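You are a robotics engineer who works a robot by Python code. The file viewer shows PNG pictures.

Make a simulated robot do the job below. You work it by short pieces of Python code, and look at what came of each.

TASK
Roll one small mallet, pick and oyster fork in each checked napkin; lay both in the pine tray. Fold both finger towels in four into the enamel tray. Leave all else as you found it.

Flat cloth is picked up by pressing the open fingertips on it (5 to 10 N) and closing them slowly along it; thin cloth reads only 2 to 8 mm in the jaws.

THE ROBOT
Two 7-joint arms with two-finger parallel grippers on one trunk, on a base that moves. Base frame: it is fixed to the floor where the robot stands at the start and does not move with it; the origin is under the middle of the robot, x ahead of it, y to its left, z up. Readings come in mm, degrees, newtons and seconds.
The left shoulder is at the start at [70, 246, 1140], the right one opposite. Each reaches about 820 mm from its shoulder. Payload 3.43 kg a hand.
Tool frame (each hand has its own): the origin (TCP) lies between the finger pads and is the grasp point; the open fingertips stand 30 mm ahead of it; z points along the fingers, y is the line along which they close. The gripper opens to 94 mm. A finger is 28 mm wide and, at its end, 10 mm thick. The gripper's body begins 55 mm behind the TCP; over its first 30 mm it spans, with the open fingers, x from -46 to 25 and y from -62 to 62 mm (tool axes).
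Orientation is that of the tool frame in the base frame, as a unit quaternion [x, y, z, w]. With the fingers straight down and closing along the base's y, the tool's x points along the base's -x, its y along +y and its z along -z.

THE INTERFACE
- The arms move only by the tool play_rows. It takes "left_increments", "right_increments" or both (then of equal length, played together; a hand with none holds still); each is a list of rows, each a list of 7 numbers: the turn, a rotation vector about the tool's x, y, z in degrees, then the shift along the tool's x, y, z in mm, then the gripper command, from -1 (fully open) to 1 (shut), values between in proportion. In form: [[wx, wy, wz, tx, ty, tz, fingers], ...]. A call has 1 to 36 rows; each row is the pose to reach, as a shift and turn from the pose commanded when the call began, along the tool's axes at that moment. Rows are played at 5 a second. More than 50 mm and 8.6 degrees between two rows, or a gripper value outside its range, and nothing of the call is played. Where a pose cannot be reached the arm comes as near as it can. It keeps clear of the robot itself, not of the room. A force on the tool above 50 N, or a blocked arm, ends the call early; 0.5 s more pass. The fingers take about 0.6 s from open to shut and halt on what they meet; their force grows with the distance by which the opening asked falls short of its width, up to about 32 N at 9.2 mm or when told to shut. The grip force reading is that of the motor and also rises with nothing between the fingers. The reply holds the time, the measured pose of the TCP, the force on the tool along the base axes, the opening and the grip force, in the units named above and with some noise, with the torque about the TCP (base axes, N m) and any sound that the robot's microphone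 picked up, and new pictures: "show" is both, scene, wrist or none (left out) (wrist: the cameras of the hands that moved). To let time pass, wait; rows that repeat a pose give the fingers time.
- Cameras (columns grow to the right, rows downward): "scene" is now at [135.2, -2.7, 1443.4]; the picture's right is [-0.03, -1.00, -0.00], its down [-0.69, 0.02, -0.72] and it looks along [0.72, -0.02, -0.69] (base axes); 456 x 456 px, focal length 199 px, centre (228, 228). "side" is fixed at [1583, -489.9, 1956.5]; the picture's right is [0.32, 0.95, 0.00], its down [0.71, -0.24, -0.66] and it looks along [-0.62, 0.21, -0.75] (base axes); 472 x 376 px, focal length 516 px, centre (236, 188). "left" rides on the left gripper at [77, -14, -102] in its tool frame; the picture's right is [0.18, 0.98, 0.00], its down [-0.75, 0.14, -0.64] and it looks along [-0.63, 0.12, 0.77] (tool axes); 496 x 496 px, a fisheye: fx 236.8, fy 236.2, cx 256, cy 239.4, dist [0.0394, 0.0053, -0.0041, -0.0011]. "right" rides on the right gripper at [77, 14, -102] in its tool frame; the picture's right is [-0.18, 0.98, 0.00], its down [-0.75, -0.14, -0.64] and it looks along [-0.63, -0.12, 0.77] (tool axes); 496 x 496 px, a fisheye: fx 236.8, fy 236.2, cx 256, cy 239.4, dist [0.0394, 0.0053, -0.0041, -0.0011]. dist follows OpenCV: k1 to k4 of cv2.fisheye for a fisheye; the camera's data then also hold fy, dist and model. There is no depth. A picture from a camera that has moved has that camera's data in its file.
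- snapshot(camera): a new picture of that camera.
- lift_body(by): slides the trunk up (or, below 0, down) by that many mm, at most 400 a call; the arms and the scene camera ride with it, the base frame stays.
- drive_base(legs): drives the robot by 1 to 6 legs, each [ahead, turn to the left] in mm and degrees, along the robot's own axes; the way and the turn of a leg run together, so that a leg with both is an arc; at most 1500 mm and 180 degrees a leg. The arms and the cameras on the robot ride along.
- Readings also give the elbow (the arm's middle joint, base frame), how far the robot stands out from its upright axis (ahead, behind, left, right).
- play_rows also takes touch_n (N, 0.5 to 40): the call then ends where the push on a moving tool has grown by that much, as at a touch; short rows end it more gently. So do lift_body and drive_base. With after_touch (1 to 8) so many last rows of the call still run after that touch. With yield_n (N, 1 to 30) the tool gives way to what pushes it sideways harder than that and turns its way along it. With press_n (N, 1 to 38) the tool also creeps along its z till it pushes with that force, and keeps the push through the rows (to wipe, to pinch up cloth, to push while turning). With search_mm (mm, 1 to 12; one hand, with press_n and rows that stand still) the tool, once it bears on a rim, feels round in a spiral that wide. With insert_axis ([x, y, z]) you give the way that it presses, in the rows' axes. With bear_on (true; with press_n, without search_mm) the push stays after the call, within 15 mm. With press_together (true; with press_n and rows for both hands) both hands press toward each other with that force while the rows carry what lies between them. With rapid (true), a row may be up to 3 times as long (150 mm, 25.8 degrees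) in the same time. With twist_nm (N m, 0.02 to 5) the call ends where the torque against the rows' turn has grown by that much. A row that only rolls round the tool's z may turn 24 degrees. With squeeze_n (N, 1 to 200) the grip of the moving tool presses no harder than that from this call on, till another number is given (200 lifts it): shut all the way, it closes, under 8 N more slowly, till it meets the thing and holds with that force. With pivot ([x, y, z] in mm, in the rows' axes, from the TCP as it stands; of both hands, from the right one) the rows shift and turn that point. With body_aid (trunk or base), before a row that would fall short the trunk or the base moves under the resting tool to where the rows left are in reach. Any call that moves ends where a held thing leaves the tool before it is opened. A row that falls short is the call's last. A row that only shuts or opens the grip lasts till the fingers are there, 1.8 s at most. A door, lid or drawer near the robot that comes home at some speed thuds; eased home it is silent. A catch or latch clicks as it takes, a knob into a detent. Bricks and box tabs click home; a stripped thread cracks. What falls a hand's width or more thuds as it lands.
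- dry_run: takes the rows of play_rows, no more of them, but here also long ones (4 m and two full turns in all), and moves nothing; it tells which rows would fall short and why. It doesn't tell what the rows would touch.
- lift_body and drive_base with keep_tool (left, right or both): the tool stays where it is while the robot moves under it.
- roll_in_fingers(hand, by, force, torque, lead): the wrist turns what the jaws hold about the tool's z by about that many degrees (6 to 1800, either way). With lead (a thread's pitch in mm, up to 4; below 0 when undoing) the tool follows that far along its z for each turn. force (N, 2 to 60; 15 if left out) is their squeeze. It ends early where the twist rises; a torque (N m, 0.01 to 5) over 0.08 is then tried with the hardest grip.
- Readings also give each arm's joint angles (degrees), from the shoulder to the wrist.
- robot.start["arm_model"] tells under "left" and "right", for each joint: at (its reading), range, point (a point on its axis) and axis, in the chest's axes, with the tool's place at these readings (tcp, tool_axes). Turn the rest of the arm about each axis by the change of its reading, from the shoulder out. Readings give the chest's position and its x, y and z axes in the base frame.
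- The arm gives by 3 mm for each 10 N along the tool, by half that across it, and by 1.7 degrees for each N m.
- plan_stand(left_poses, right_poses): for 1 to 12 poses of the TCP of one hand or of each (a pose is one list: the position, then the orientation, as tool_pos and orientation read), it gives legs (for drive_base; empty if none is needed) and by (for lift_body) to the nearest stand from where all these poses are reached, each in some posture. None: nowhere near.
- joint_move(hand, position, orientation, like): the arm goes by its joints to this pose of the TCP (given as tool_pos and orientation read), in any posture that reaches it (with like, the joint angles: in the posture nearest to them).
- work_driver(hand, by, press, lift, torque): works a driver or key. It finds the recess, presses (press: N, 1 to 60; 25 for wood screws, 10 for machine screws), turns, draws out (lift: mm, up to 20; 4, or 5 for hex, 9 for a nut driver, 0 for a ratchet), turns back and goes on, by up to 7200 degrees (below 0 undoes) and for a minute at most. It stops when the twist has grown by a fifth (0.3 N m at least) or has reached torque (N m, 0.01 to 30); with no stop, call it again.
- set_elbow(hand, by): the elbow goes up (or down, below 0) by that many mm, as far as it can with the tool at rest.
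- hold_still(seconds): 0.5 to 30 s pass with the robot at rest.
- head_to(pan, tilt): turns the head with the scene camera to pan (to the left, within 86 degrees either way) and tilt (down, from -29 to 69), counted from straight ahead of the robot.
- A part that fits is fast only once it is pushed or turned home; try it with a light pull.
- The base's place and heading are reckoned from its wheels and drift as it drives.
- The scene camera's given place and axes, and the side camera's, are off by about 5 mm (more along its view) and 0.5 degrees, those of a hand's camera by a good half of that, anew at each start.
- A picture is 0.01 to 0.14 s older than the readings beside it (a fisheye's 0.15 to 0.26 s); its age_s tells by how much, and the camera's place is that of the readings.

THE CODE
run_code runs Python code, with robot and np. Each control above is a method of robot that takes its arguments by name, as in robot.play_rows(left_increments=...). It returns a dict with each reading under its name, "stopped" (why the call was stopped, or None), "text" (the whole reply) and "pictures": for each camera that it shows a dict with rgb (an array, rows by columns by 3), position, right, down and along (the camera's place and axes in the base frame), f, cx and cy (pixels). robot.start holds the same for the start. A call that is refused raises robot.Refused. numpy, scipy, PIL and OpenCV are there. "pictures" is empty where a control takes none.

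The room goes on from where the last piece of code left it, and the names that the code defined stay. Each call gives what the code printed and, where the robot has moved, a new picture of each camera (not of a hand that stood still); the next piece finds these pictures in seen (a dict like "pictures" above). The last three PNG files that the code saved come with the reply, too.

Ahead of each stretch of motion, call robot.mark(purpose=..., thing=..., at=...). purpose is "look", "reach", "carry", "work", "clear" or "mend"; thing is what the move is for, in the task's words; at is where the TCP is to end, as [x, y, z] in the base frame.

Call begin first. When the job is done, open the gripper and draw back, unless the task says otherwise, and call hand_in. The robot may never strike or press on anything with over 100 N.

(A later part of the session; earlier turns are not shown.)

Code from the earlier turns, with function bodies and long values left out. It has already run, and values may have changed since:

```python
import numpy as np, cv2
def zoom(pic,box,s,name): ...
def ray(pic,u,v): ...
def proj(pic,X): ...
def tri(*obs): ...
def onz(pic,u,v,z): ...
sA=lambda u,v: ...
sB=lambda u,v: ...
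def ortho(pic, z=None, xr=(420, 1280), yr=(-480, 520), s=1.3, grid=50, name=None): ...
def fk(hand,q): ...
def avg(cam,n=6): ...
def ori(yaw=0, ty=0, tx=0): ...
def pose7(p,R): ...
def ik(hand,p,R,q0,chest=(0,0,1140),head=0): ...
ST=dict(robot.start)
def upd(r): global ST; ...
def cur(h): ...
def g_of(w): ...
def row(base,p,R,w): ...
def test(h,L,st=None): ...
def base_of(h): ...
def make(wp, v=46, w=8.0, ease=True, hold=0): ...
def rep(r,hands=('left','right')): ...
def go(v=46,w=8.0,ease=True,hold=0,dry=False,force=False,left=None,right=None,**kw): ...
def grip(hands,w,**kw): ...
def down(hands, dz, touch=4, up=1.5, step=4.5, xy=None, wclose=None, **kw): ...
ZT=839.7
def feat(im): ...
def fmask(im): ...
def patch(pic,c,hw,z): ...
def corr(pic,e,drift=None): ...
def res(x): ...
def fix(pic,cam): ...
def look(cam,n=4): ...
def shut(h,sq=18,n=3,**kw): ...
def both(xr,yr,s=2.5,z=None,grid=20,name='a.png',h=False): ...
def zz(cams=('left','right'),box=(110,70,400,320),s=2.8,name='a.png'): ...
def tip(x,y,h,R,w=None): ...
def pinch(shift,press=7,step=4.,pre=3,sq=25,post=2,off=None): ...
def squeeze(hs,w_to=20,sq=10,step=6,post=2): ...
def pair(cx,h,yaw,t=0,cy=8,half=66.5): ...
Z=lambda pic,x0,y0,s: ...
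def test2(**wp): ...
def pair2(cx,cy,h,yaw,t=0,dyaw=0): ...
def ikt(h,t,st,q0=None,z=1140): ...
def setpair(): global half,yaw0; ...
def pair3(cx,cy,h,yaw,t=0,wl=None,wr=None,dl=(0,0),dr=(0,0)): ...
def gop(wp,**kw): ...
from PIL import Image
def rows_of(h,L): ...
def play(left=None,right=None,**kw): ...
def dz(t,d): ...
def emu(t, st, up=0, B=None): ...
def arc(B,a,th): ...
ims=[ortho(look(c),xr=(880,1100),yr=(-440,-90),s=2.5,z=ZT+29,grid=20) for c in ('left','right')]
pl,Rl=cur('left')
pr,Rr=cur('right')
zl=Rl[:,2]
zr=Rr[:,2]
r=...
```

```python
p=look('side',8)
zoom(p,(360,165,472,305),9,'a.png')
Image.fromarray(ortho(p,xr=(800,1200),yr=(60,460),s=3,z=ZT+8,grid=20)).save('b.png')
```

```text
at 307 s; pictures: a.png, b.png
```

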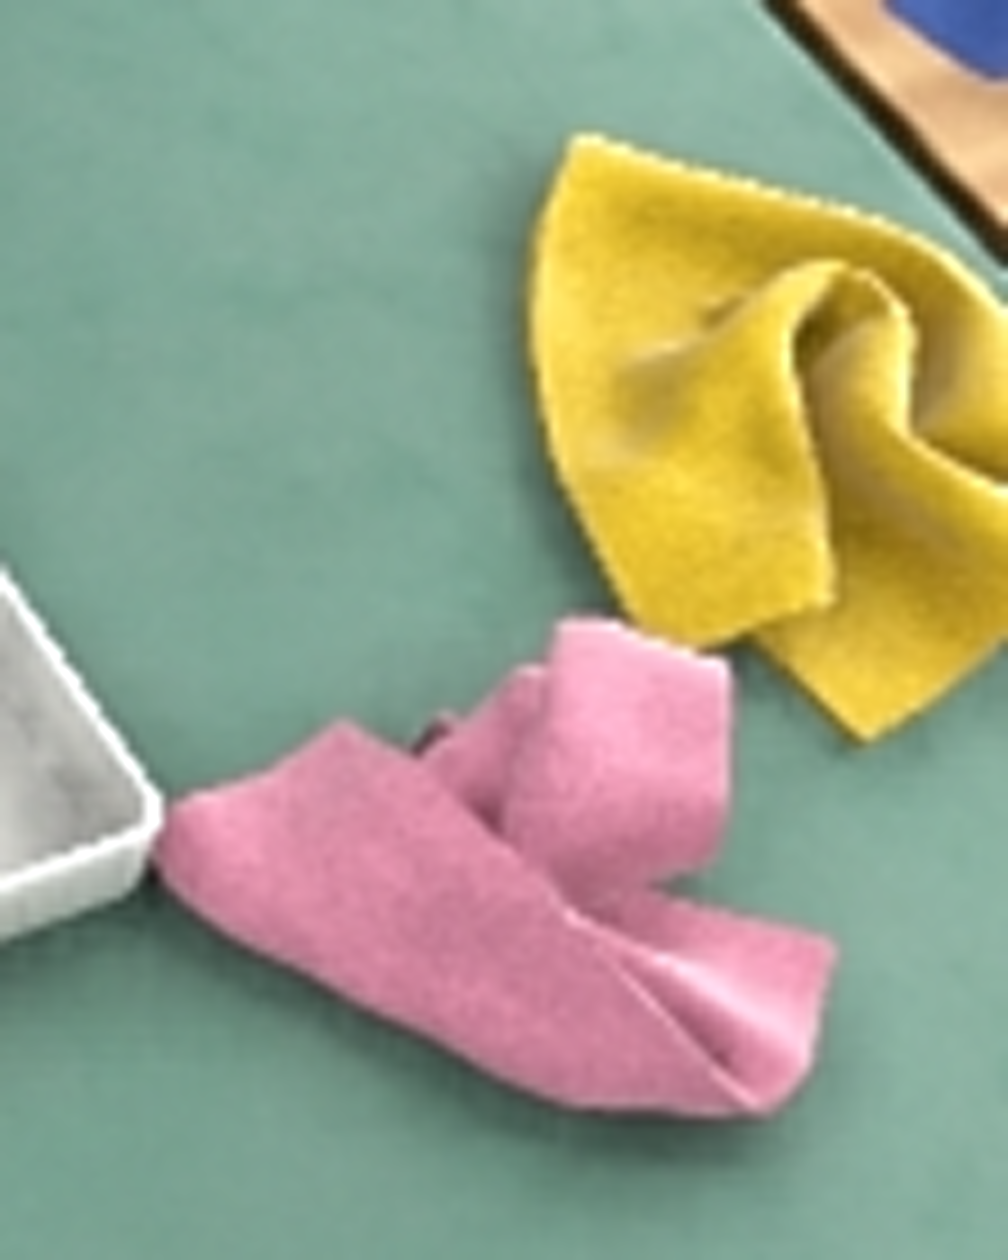

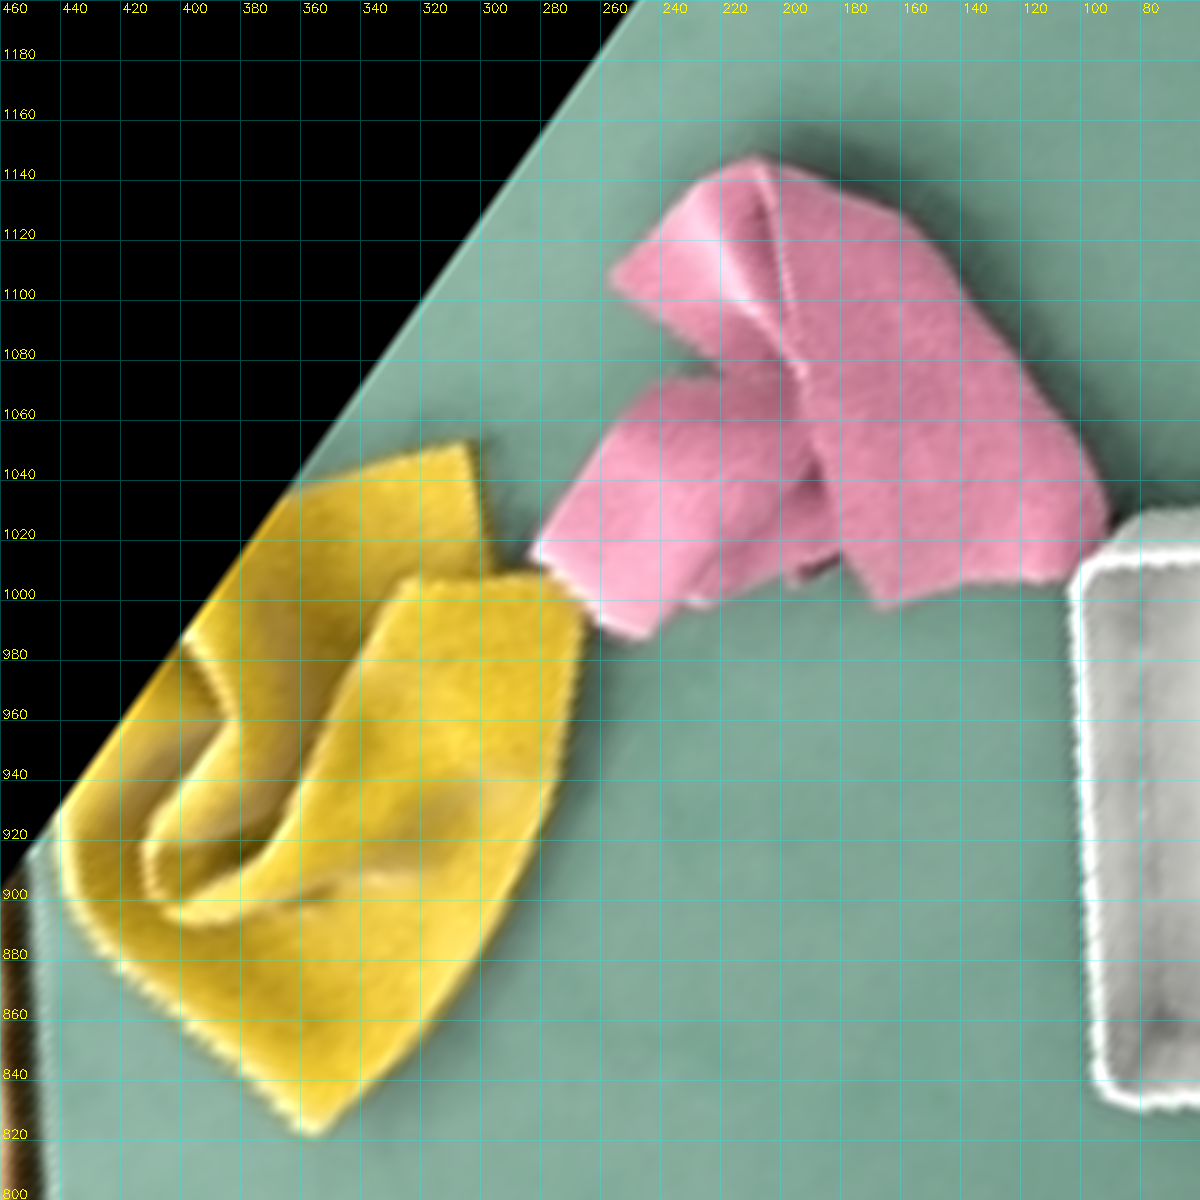

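```python
print(robot.start['text'][:2500])
print([k for k in robot.start.keys()])
print(r['text'])
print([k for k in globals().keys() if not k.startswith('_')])
```

```text
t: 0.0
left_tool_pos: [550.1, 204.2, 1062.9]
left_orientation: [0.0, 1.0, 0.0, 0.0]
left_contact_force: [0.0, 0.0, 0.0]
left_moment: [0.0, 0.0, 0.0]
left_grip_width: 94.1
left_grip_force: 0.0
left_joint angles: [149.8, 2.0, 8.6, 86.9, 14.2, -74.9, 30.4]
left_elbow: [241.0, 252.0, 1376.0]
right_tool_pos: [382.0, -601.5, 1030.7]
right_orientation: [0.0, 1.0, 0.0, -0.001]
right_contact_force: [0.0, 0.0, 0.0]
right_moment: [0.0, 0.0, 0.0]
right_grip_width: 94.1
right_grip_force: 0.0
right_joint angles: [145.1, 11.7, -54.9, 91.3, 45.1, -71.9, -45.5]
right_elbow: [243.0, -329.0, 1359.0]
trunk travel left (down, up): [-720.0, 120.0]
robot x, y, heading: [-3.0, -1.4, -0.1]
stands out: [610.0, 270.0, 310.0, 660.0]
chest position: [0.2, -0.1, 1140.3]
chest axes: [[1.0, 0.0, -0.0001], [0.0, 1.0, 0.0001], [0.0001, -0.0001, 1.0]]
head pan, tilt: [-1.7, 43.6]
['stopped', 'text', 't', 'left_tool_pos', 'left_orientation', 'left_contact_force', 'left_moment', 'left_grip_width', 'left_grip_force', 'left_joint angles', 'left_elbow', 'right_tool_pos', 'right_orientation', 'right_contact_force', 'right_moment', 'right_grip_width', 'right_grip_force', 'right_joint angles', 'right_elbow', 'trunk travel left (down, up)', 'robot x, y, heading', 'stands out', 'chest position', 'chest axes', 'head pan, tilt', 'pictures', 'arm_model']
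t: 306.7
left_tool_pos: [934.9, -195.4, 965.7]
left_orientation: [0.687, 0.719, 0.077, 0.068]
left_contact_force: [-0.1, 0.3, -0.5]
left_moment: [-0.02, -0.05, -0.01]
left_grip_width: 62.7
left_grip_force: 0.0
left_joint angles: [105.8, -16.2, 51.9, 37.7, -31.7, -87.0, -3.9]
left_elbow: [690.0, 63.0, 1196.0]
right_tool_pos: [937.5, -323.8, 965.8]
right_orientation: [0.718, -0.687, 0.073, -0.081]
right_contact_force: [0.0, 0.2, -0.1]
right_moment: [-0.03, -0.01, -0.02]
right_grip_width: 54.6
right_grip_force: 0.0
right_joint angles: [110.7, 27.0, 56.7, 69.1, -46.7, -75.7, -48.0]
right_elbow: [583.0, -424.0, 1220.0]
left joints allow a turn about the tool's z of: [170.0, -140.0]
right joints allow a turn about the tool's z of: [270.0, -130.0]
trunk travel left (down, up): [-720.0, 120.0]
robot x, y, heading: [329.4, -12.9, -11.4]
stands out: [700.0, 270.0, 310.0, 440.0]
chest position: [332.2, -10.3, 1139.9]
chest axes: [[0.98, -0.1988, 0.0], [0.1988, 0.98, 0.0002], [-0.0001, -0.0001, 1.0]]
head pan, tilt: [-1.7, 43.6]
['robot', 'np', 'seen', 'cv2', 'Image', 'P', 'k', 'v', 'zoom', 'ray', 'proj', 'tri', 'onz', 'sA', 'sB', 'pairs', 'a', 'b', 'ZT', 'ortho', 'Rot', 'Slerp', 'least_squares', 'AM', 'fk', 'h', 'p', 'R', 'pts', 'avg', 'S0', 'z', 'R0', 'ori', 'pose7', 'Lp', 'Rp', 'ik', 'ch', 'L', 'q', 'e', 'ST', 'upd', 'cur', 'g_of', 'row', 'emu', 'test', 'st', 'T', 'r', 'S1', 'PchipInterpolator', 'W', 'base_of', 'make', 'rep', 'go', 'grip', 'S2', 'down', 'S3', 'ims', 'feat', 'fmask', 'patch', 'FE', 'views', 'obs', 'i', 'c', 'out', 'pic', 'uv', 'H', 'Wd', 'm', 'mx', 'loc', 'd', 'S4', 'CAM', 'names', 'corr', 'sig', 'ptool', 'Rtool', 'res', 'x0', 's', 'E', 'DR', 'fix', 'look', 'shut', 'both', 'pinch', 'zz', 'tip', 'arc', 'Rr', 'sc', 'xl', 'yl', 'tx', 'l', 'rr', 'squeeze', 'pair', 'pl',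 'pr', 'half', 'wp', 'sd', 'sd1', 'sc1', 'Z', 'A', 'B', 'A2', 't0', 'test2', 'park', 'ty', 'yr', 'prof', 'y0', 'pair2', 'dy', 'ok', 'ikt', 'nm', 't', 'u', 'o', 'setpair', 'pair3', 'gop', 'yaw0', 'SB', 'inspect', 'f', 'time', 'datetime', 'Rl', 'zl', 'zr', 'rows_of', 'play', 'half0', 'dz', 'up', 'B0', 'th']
at 307 s; pictures: none, as the robot has not moved
```

```python
robot.mark(purpose="reach",thing="yellow finger towel",at=[835,345,880])
r=upd(robot.drive_base(legs=[[-35,11.4]])); rep(r,['left','right']); print(r['stopped'],ST['robot x, y, heading'],ST['chest position'])
p=look('scene',6)
Image.fromarray(ortho(p,xr=(800,1200),yr=(60,460),s=3,z=ZT+8,grid=20)).save('b.png')
```

```text
t 308.2 stopped None
  left [925.5 -67.1 966.1] z [ 0.2   0.06 -0.98] y [0.95 0.24 0.2 ] F [0.1, 0.0, -0.6] w 62.7 gf 0.1 q [106. -16.  52.  38. -32. -87.  -4.]
  right [ 953.9 -192.3  965.7] z [ 0.21  0.06 -0.98] y [-0.95 -0.24 -0.22] F [0.2, 0.4, -0.2] w 54.6 gf 0.0 q [111.  27.  57.  69. -47. -76. -48.]
None [297.1, -5.0, -0.5] [298.1, -6.2, 1139.9]
at 308 s; pictures: scene, right, left, side, b.png
```

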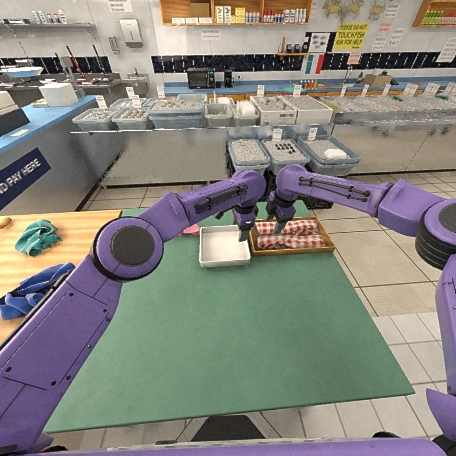

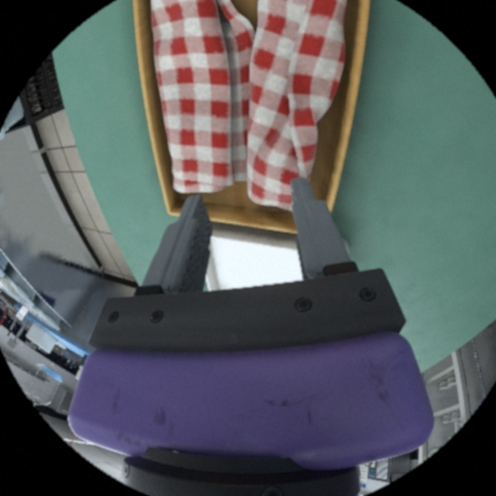

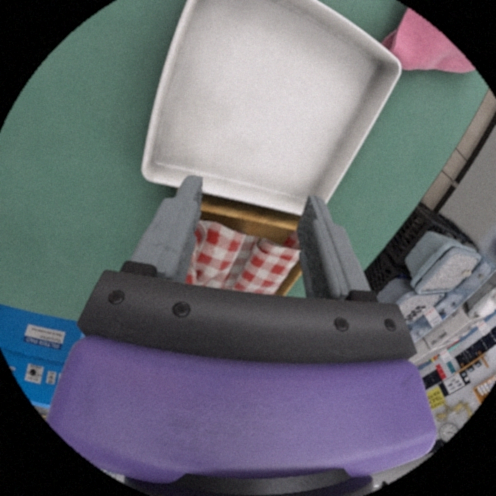

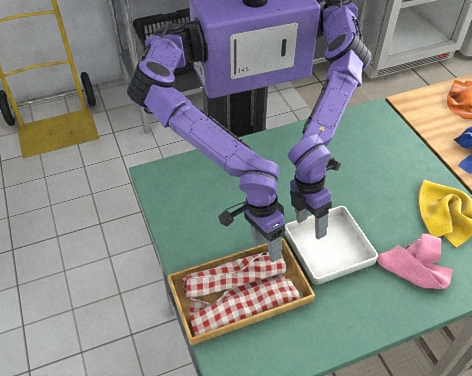

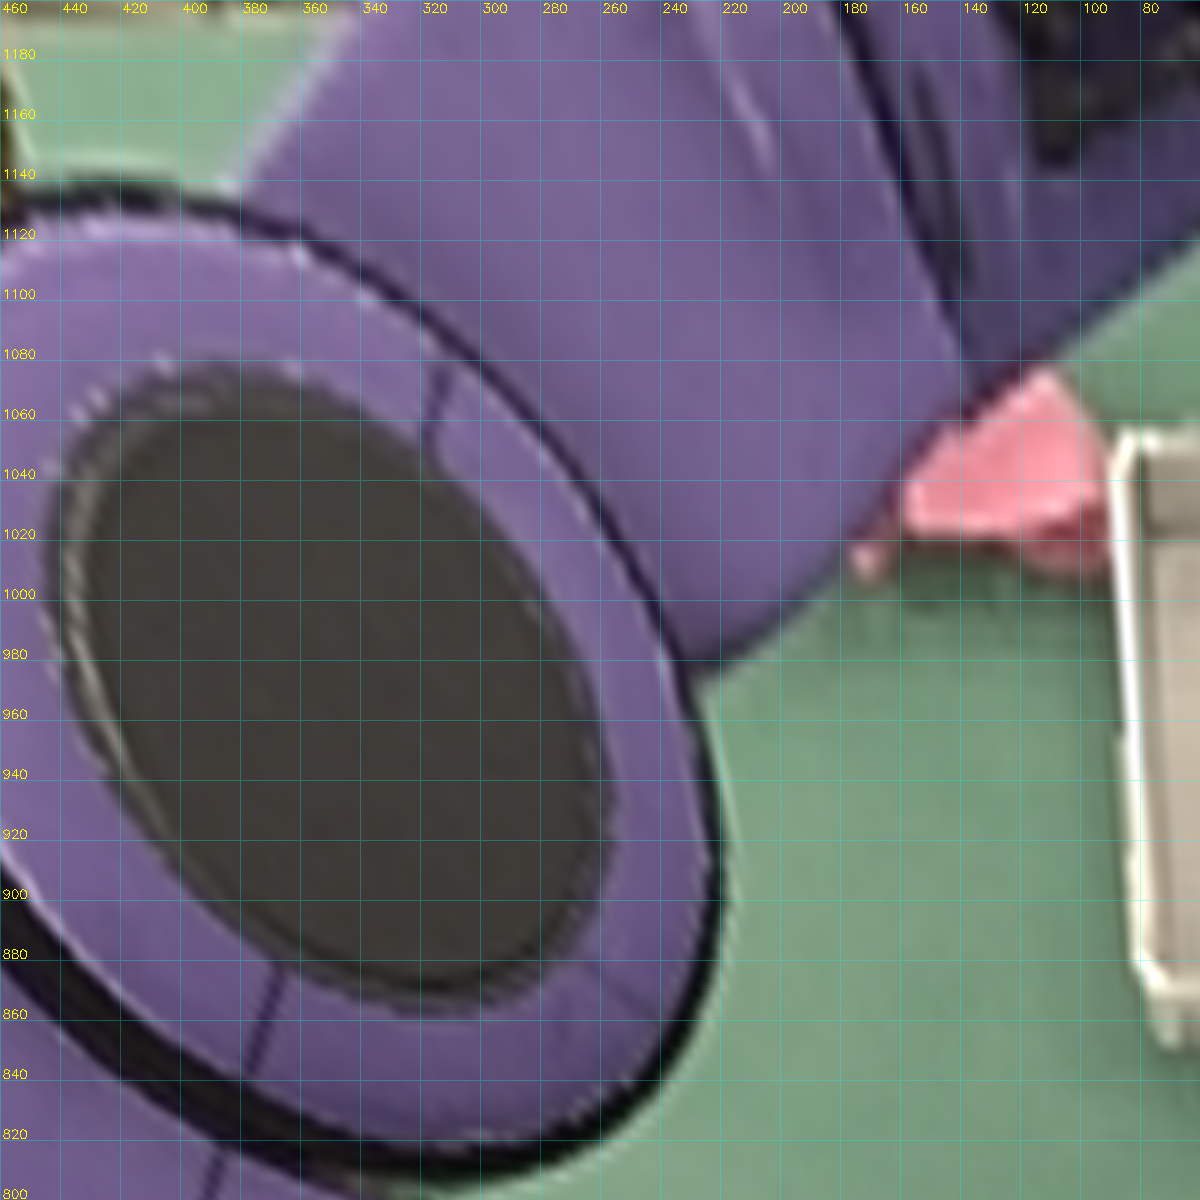

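```python
Lw=[tip(900,100,125,ori(-65,8),45),tip(845,335,115,ori(-44,0),36)]
Rw=[tip(850,-170,110,ori(95,6),45),tip(740,-130,110,ori(90,0),36)]
r=go(left=Lw,right=Rw)
Y1={c:look(c,5) for c in ('left','scene','side')}
zoom(Y1['left'],(40,0,480,330),3,'a.png')
Image.fromarray(np.hstack([ortho(Y1[c],xr=(780,1180),yr=(60,460),s=2,z=ZT+8,grid=20) for c in ('left','scene')])).save('b.png')
```

```text
t 311.0 stopped None
  left [845.5 334.8 984.1] z [ 0.  0. -1.] y [0.7  0.72 0.  ] F [1.0, -1.1, 0.3] w 37.8 gf 0.0 q [134.  45.  32.  89. -34. -83.   2.]
  right [ 740.  -130.6  979.3] z [ 0. -0. -1.] y [-1. -0. -0.] F [-0.2, -0.2, -0.1] w 37.6 gf 0.0 q [133.  33.  49. 114. -40. -77.  -7.]
  > left joints allow a turn about the tool's z of: [190.0, -230.0]
  > right joints allow a turn about the tool's z of: [240.0, -220.0]
at 311 s; pictures: scene, right, left, side, a.png, b.png
```

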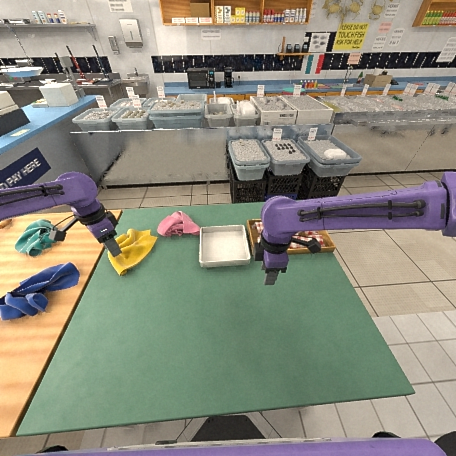

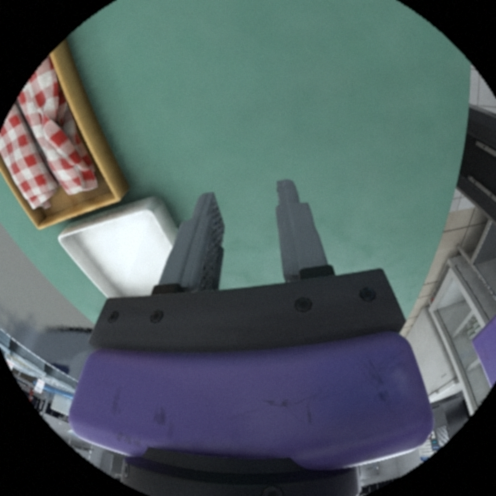

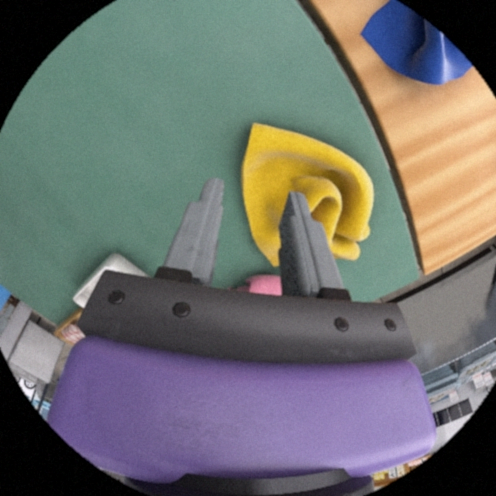

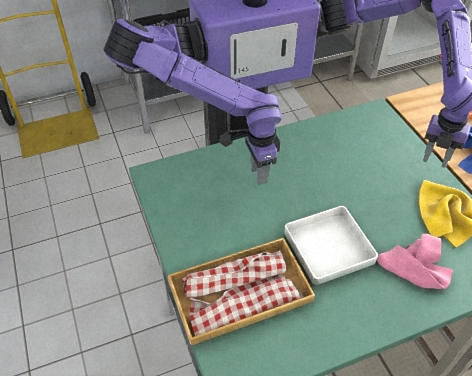

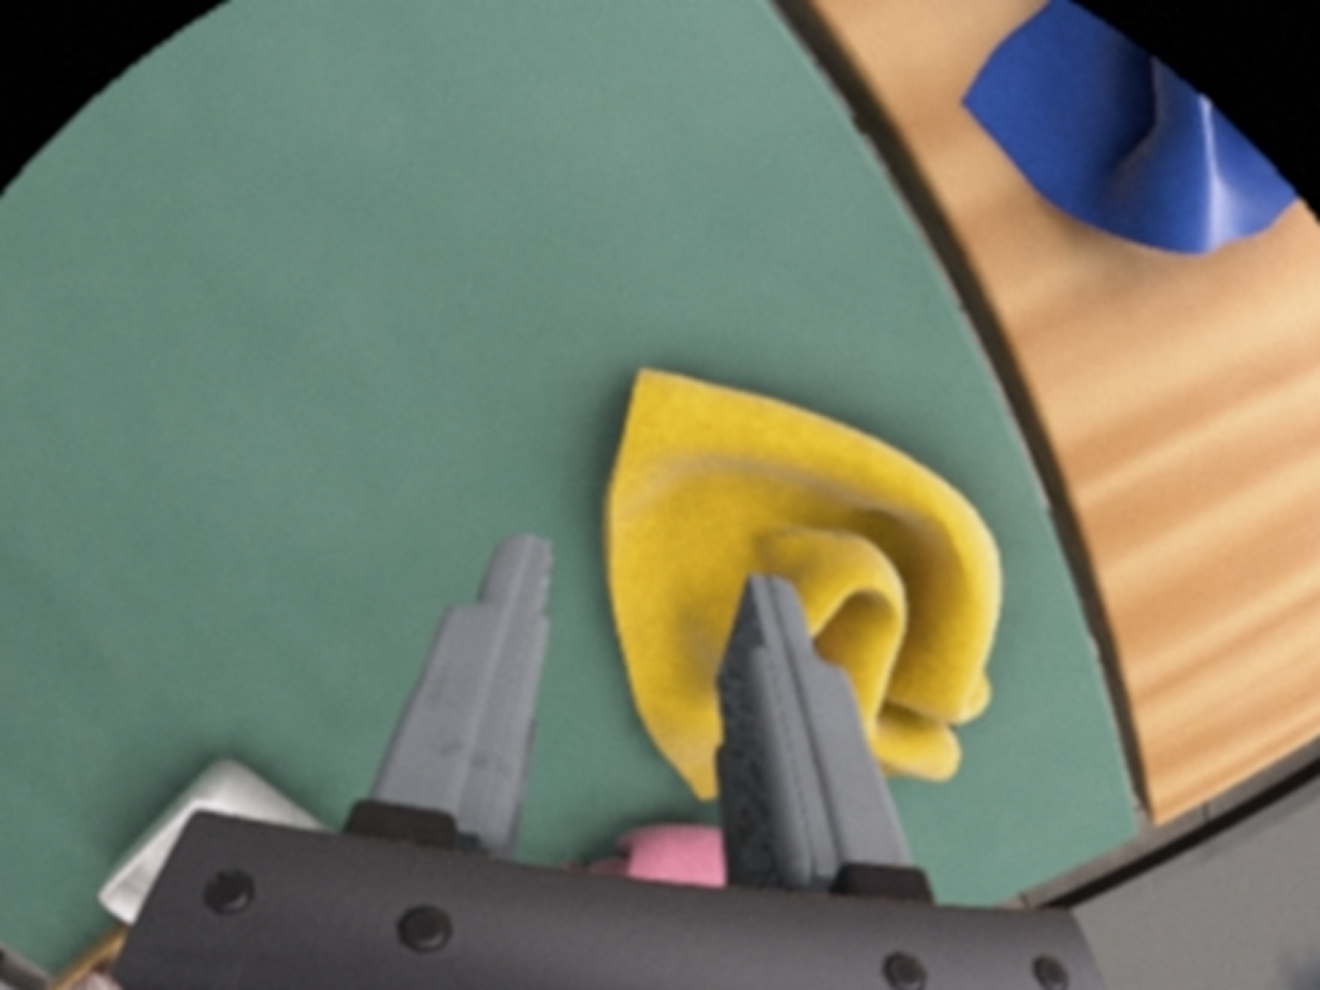

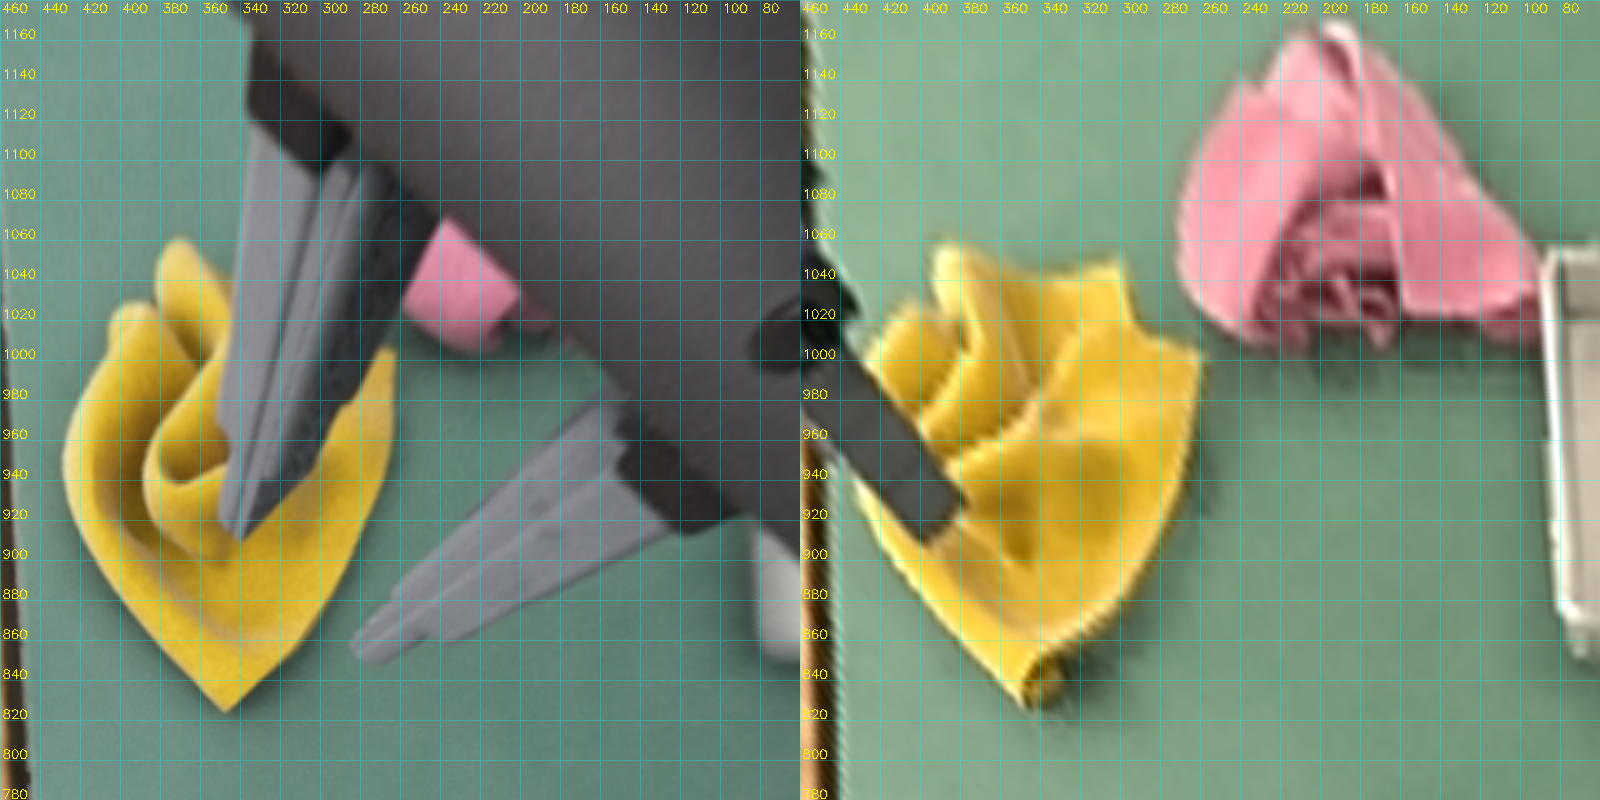

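```python
p=look('scene',12)
zoom(p,(98,200,208,285),12,'a.png')
zoom(Y1['left'],(220,105,390,300),6,'b.png')
```

```text
at 311 s; pictures: a.png, b.png
```

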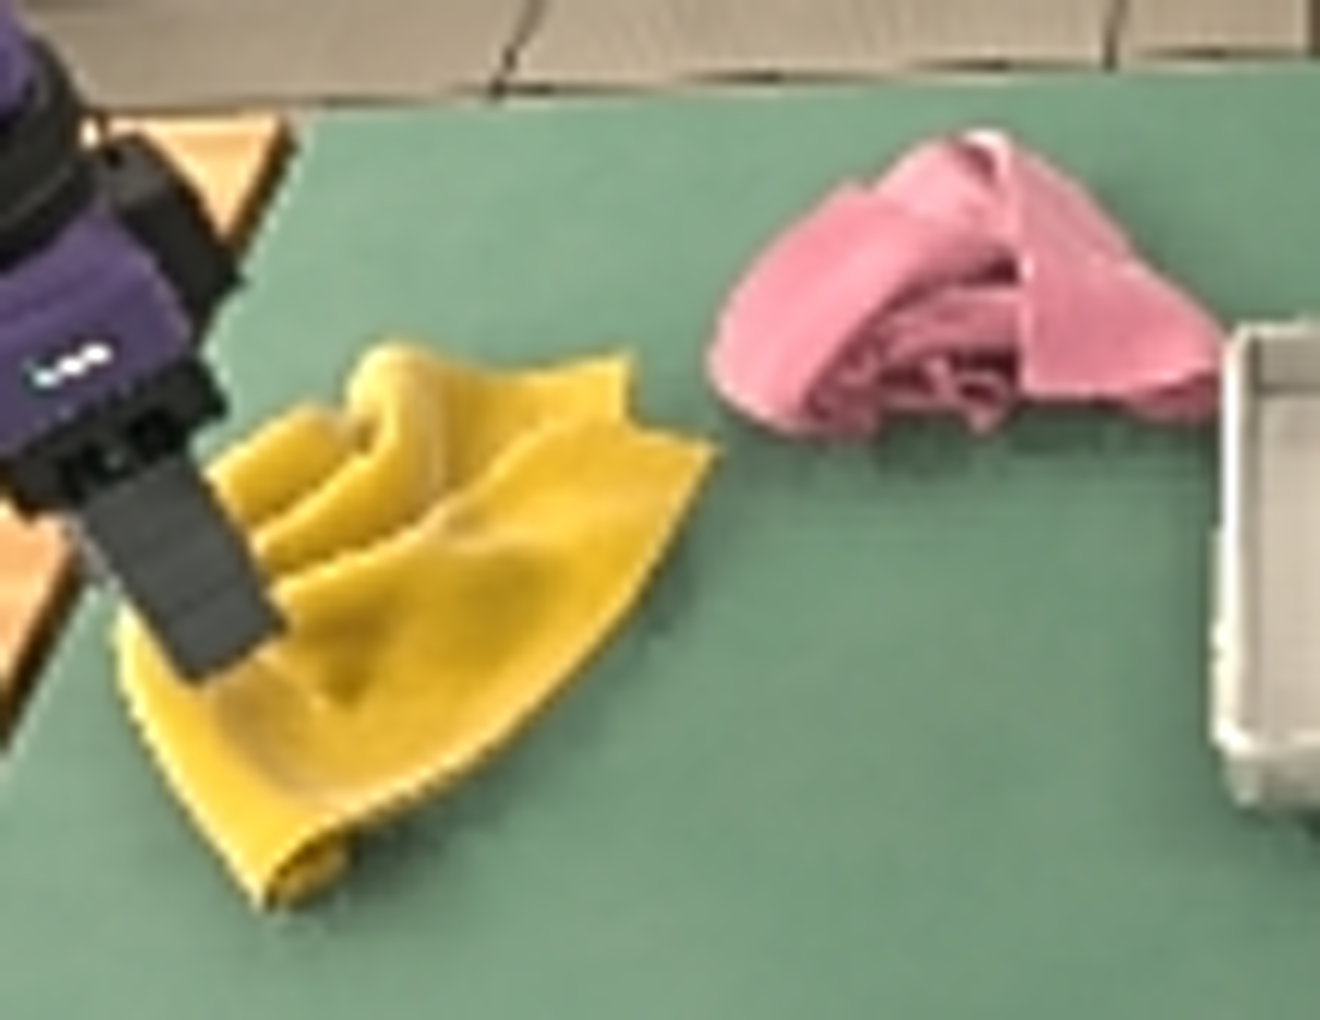

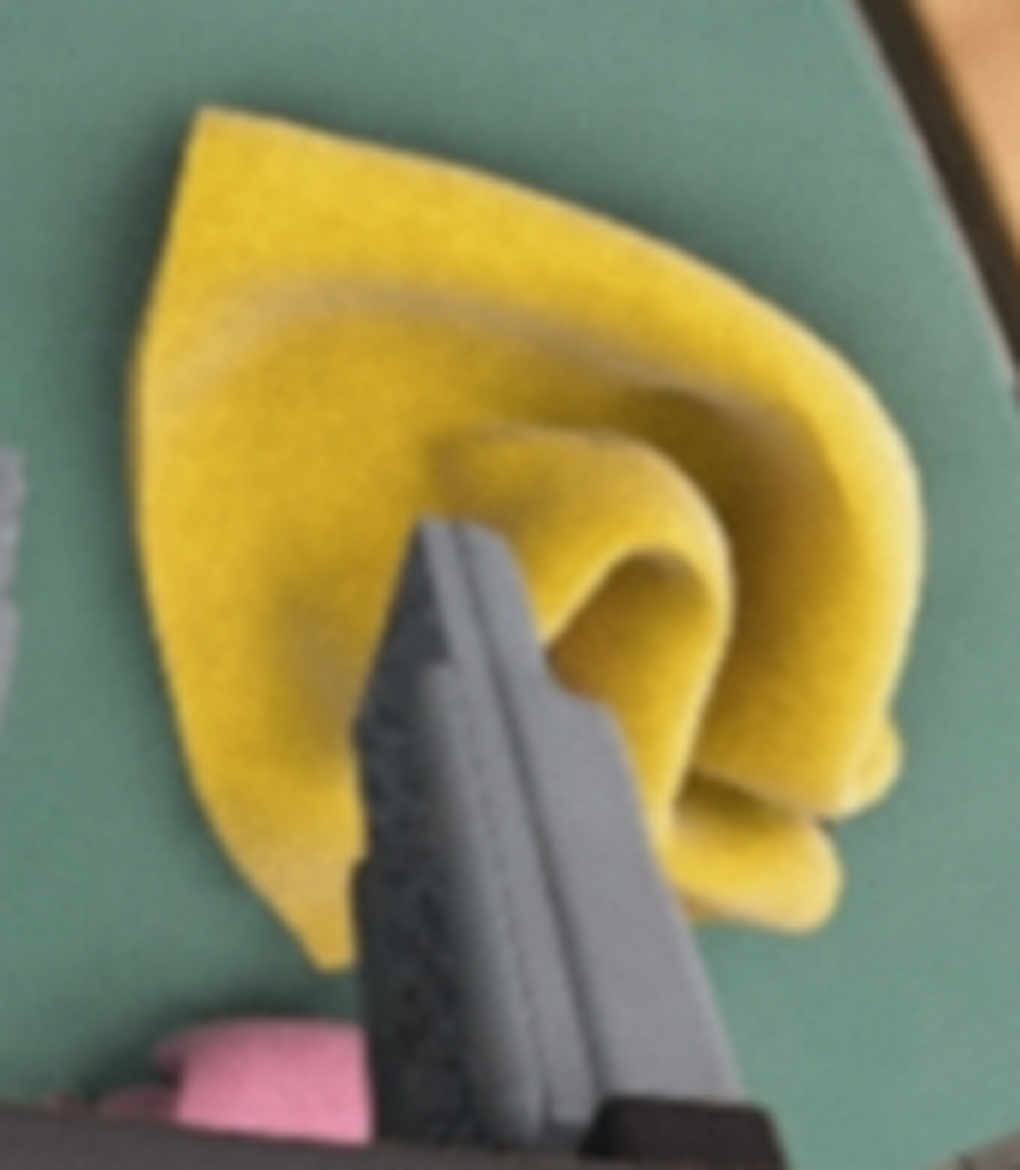

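```python
print(tri((Y1['left'],220+325/6,105+968/6),(p,98+716/12,200+447/12)))
for yaw in (-178,0):
  for ty in (0,3,6):
    R=ori(yaw,ty,4)
    print(yaw,ty,test2(left=[tip(930,300,90,ori(-110 if yaw else -20,ty,2)),tip(982,281,50,R),tip(984,281,0,R)]))
```

```text
(array([1009.7,  260. ,  840. ]), [1.7, 1.7])
-178 0 every row is in reach
-178 3 every row is in reach
-178 6 every row is in reach
0 0 every row is in reach
0 3 every row is in reach
0 6 every row is in reach
at 311 s; pictures: scene, side
```

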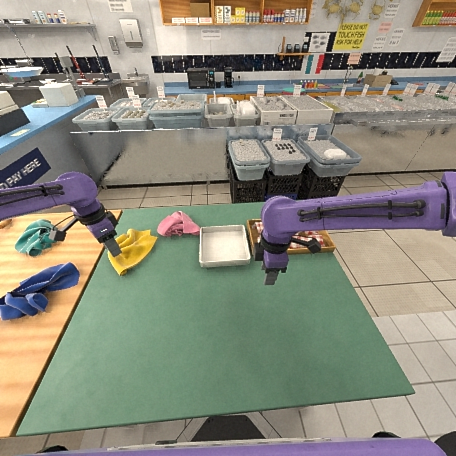

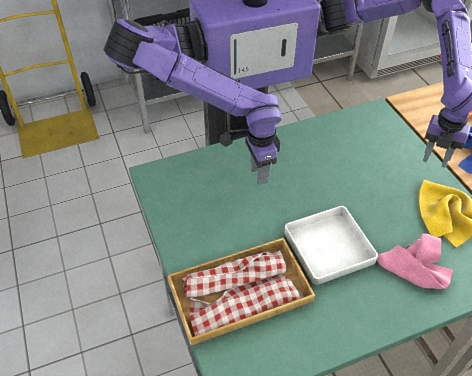

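```python
RB=ori(-178,3,4)
r=go(left=[tip(925,305,100,ori(-115,2,2),34),tip(984,280,55,RB,32)])
Y2={c:look(c,5) for c in ('left','scene','side')}
zoom(Y2['left'],(100,0,420,300),3.5,'a.png')
Image.fromarray(np.hstack([ortho(Y2[c],xr=(860,1110),yr=(180,420),s=3.2,z=ZT+5,grid=20) for c in ('left','side')])).save('b.png')
```

```text
t 315.3 stopped None
  left [983.2 278.1 924.7] z [ 0.05  0.07 -1.  ] y [ 0.03 -1.   -0.07] F [-0.9, -0.2, 0.4] w 31.8 gf 0.1 q [  97.   22.   63.   40.  -43.  -93. -135.]
  > left joints allow a turn about the tool's z of: [40.0, -330.0]
at 315 s; pictures: scene, left, side, a.png, b.png
```

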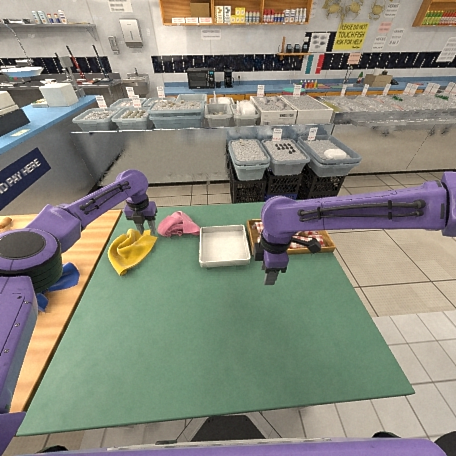

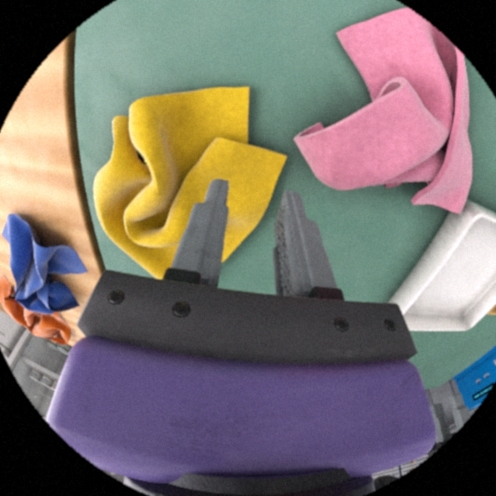

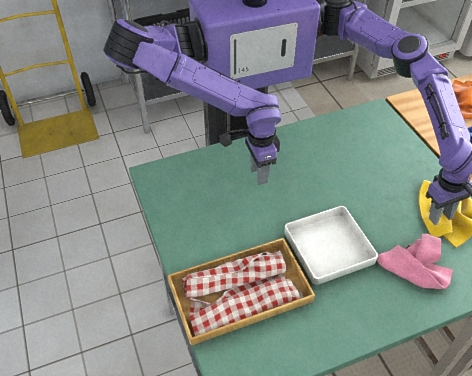

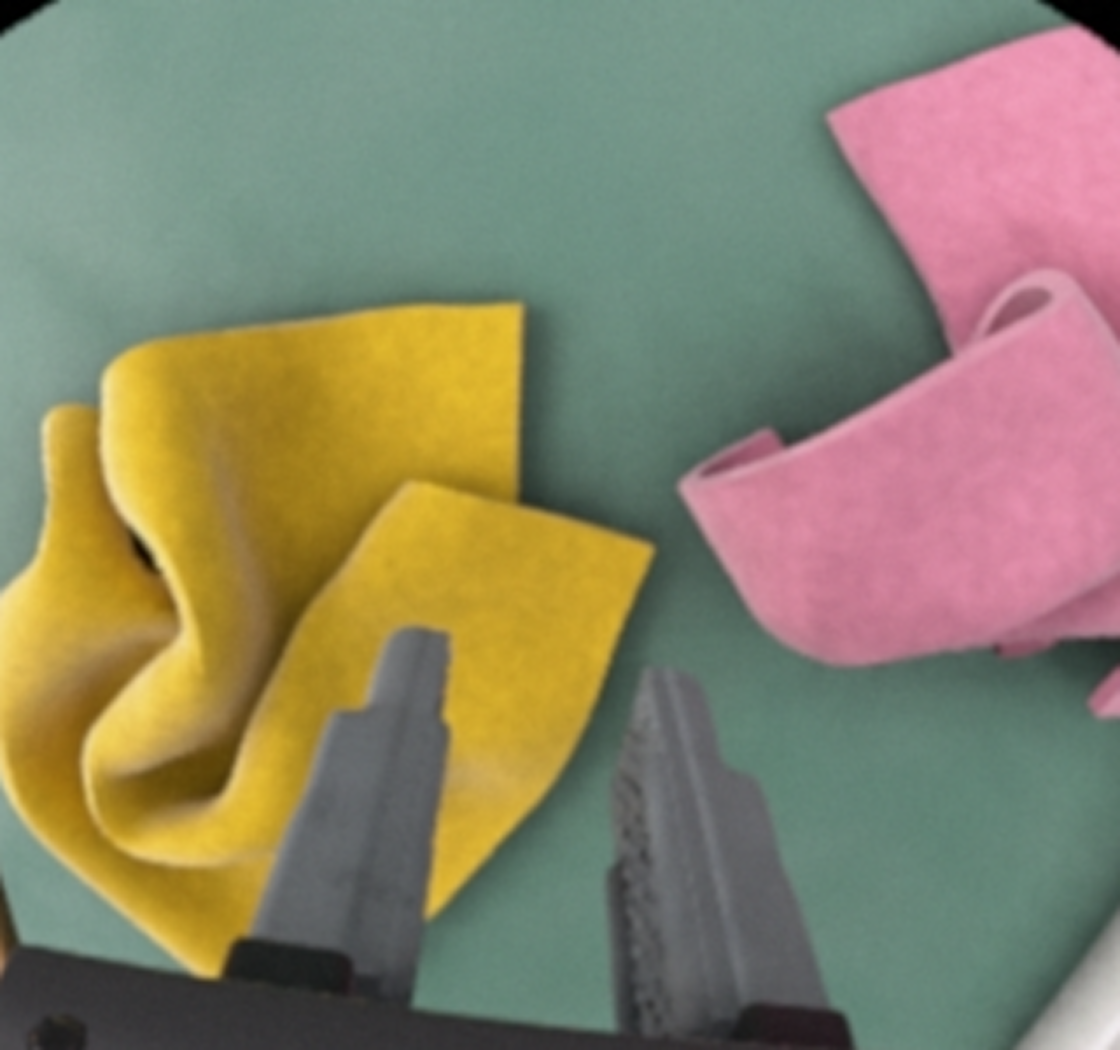

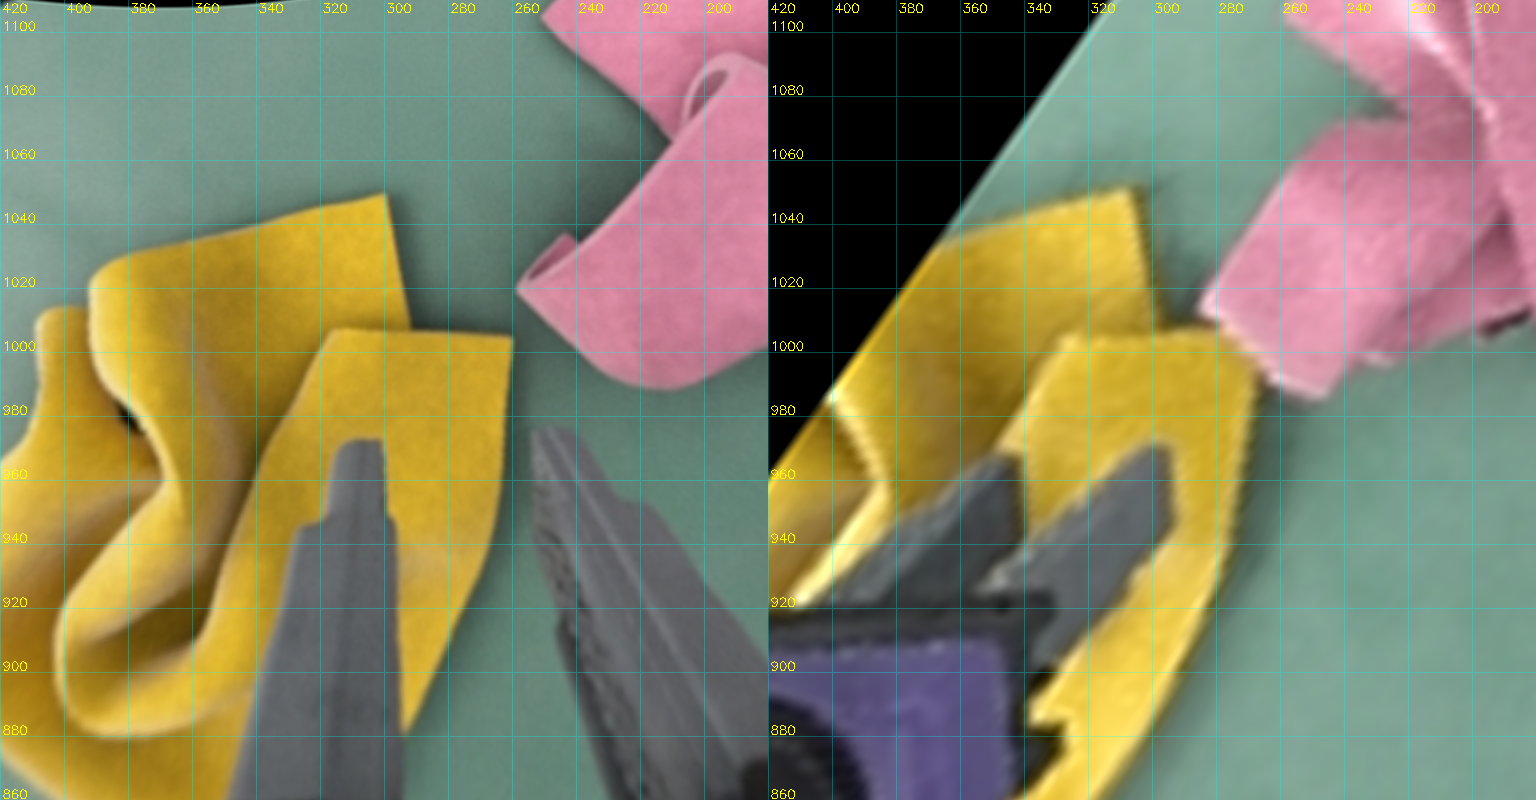

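```python
RB=ori(-183,2,5)
r=go(left=[tip(987,282,11,RB,32)],v=25,touch_n=5)
zz(('left',),box=(140,100,380,300),s=3,name='b.png')
r=pinch({'left':(0,8)},press=7,step=4,pre=4)
zz(('left',),box=(140,100,380,300),s=3)
```

```text
t 317.5 stopped None
  left [985.4 279.5 881. ] z [ 0.04  0.08 -1.  ] y [-0.05 -1.   -0.08] F [-0.2, -0.8, 0.0] w 31.8 gf 0.0 q [  92.   18.   62.   34.  -44.  -90. -143.]
  > left joints allow a turn about the tool's z of: [30.0, -330.0]
t 320.5 stopped None
  left [985.5 286.  877.5] z [ 0.04  0.09 -1.  ] y [-0.05 -0.99 -0.09] F [-0.2, -1.8, 6.1] w 3.4 gf 32.9 q [  91.   18.   62.   32.  -44.  -90. -144.]
  > left joints allow a turn about the tool's z of: [30.0, -330.0]
at 320 s; pictures: scene, left, side, b.png, a.png
```

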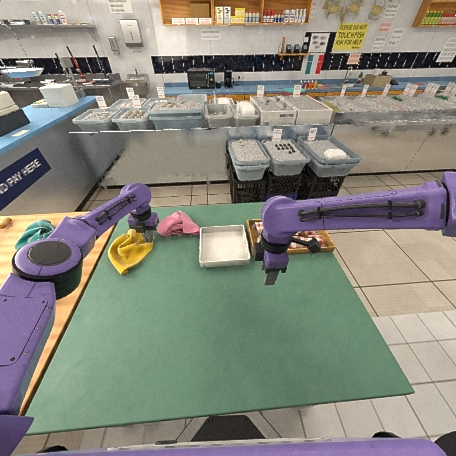

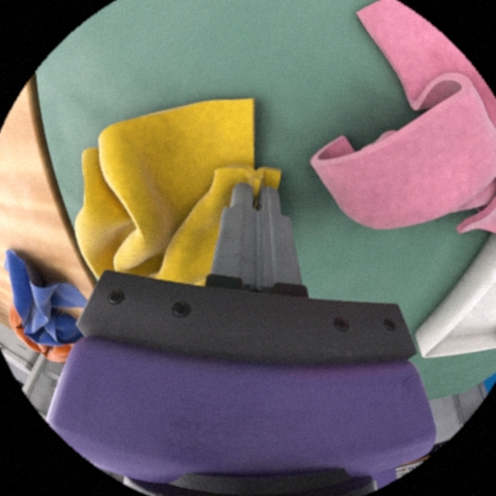

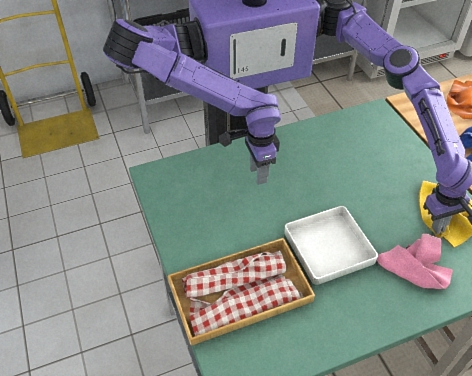

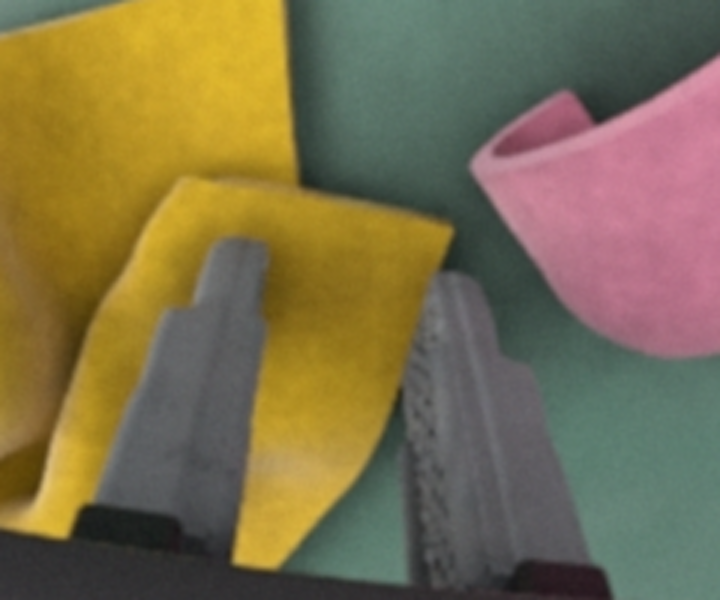

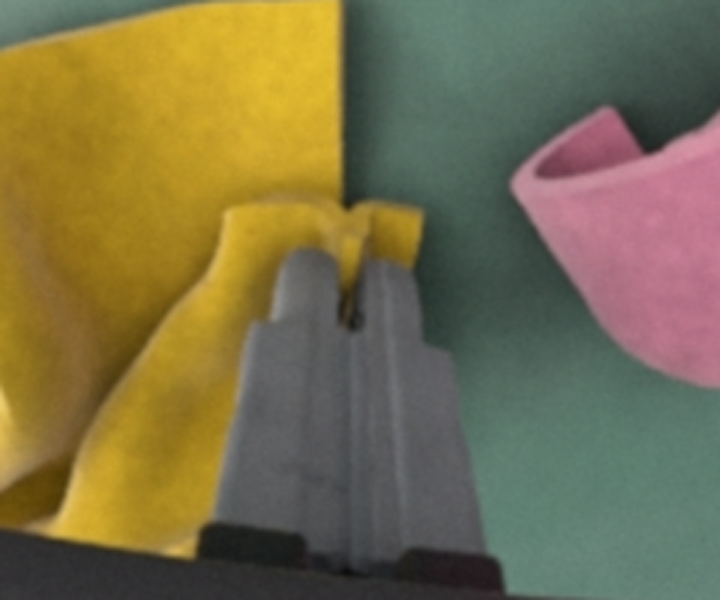

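```python
robot.mark(purpose="carry",thing="yellow finger towel, lifted by a corner to fall open",at=[740,130,1240])
r=go(left=[tip(975,292,60,ori(-178,2,3)),tip(915,285,200,ori(-150,0,0)),tip(820,215,330,ori(-115,0,0)),tip(740,130,370,ori(-90,0,0))],v=40)
Y3={c:look(c,4) for c in ('left','right','scene','side')}
zoom(Y3['scene'],(60,80,300,340),4,'a.png')
zoom(Y3['side'],(290,0,472,230),4.5,'b.png')
```

```text
t 324.1 stopped None
  left [ 740.   132.7 1235.8] z [ 0. -0. -1.] y [1. 0. 0.] F [0.8, -0.1, -0.9] w 3.2 gf 31.9 q [ 159.   25.   47.   91.    5. -113.  -11.]
  > left joints allow a turn about the tool's z of: [220.0, -200.0]
at 326 s; pictures: scene, left, side, a.png, b.png
```

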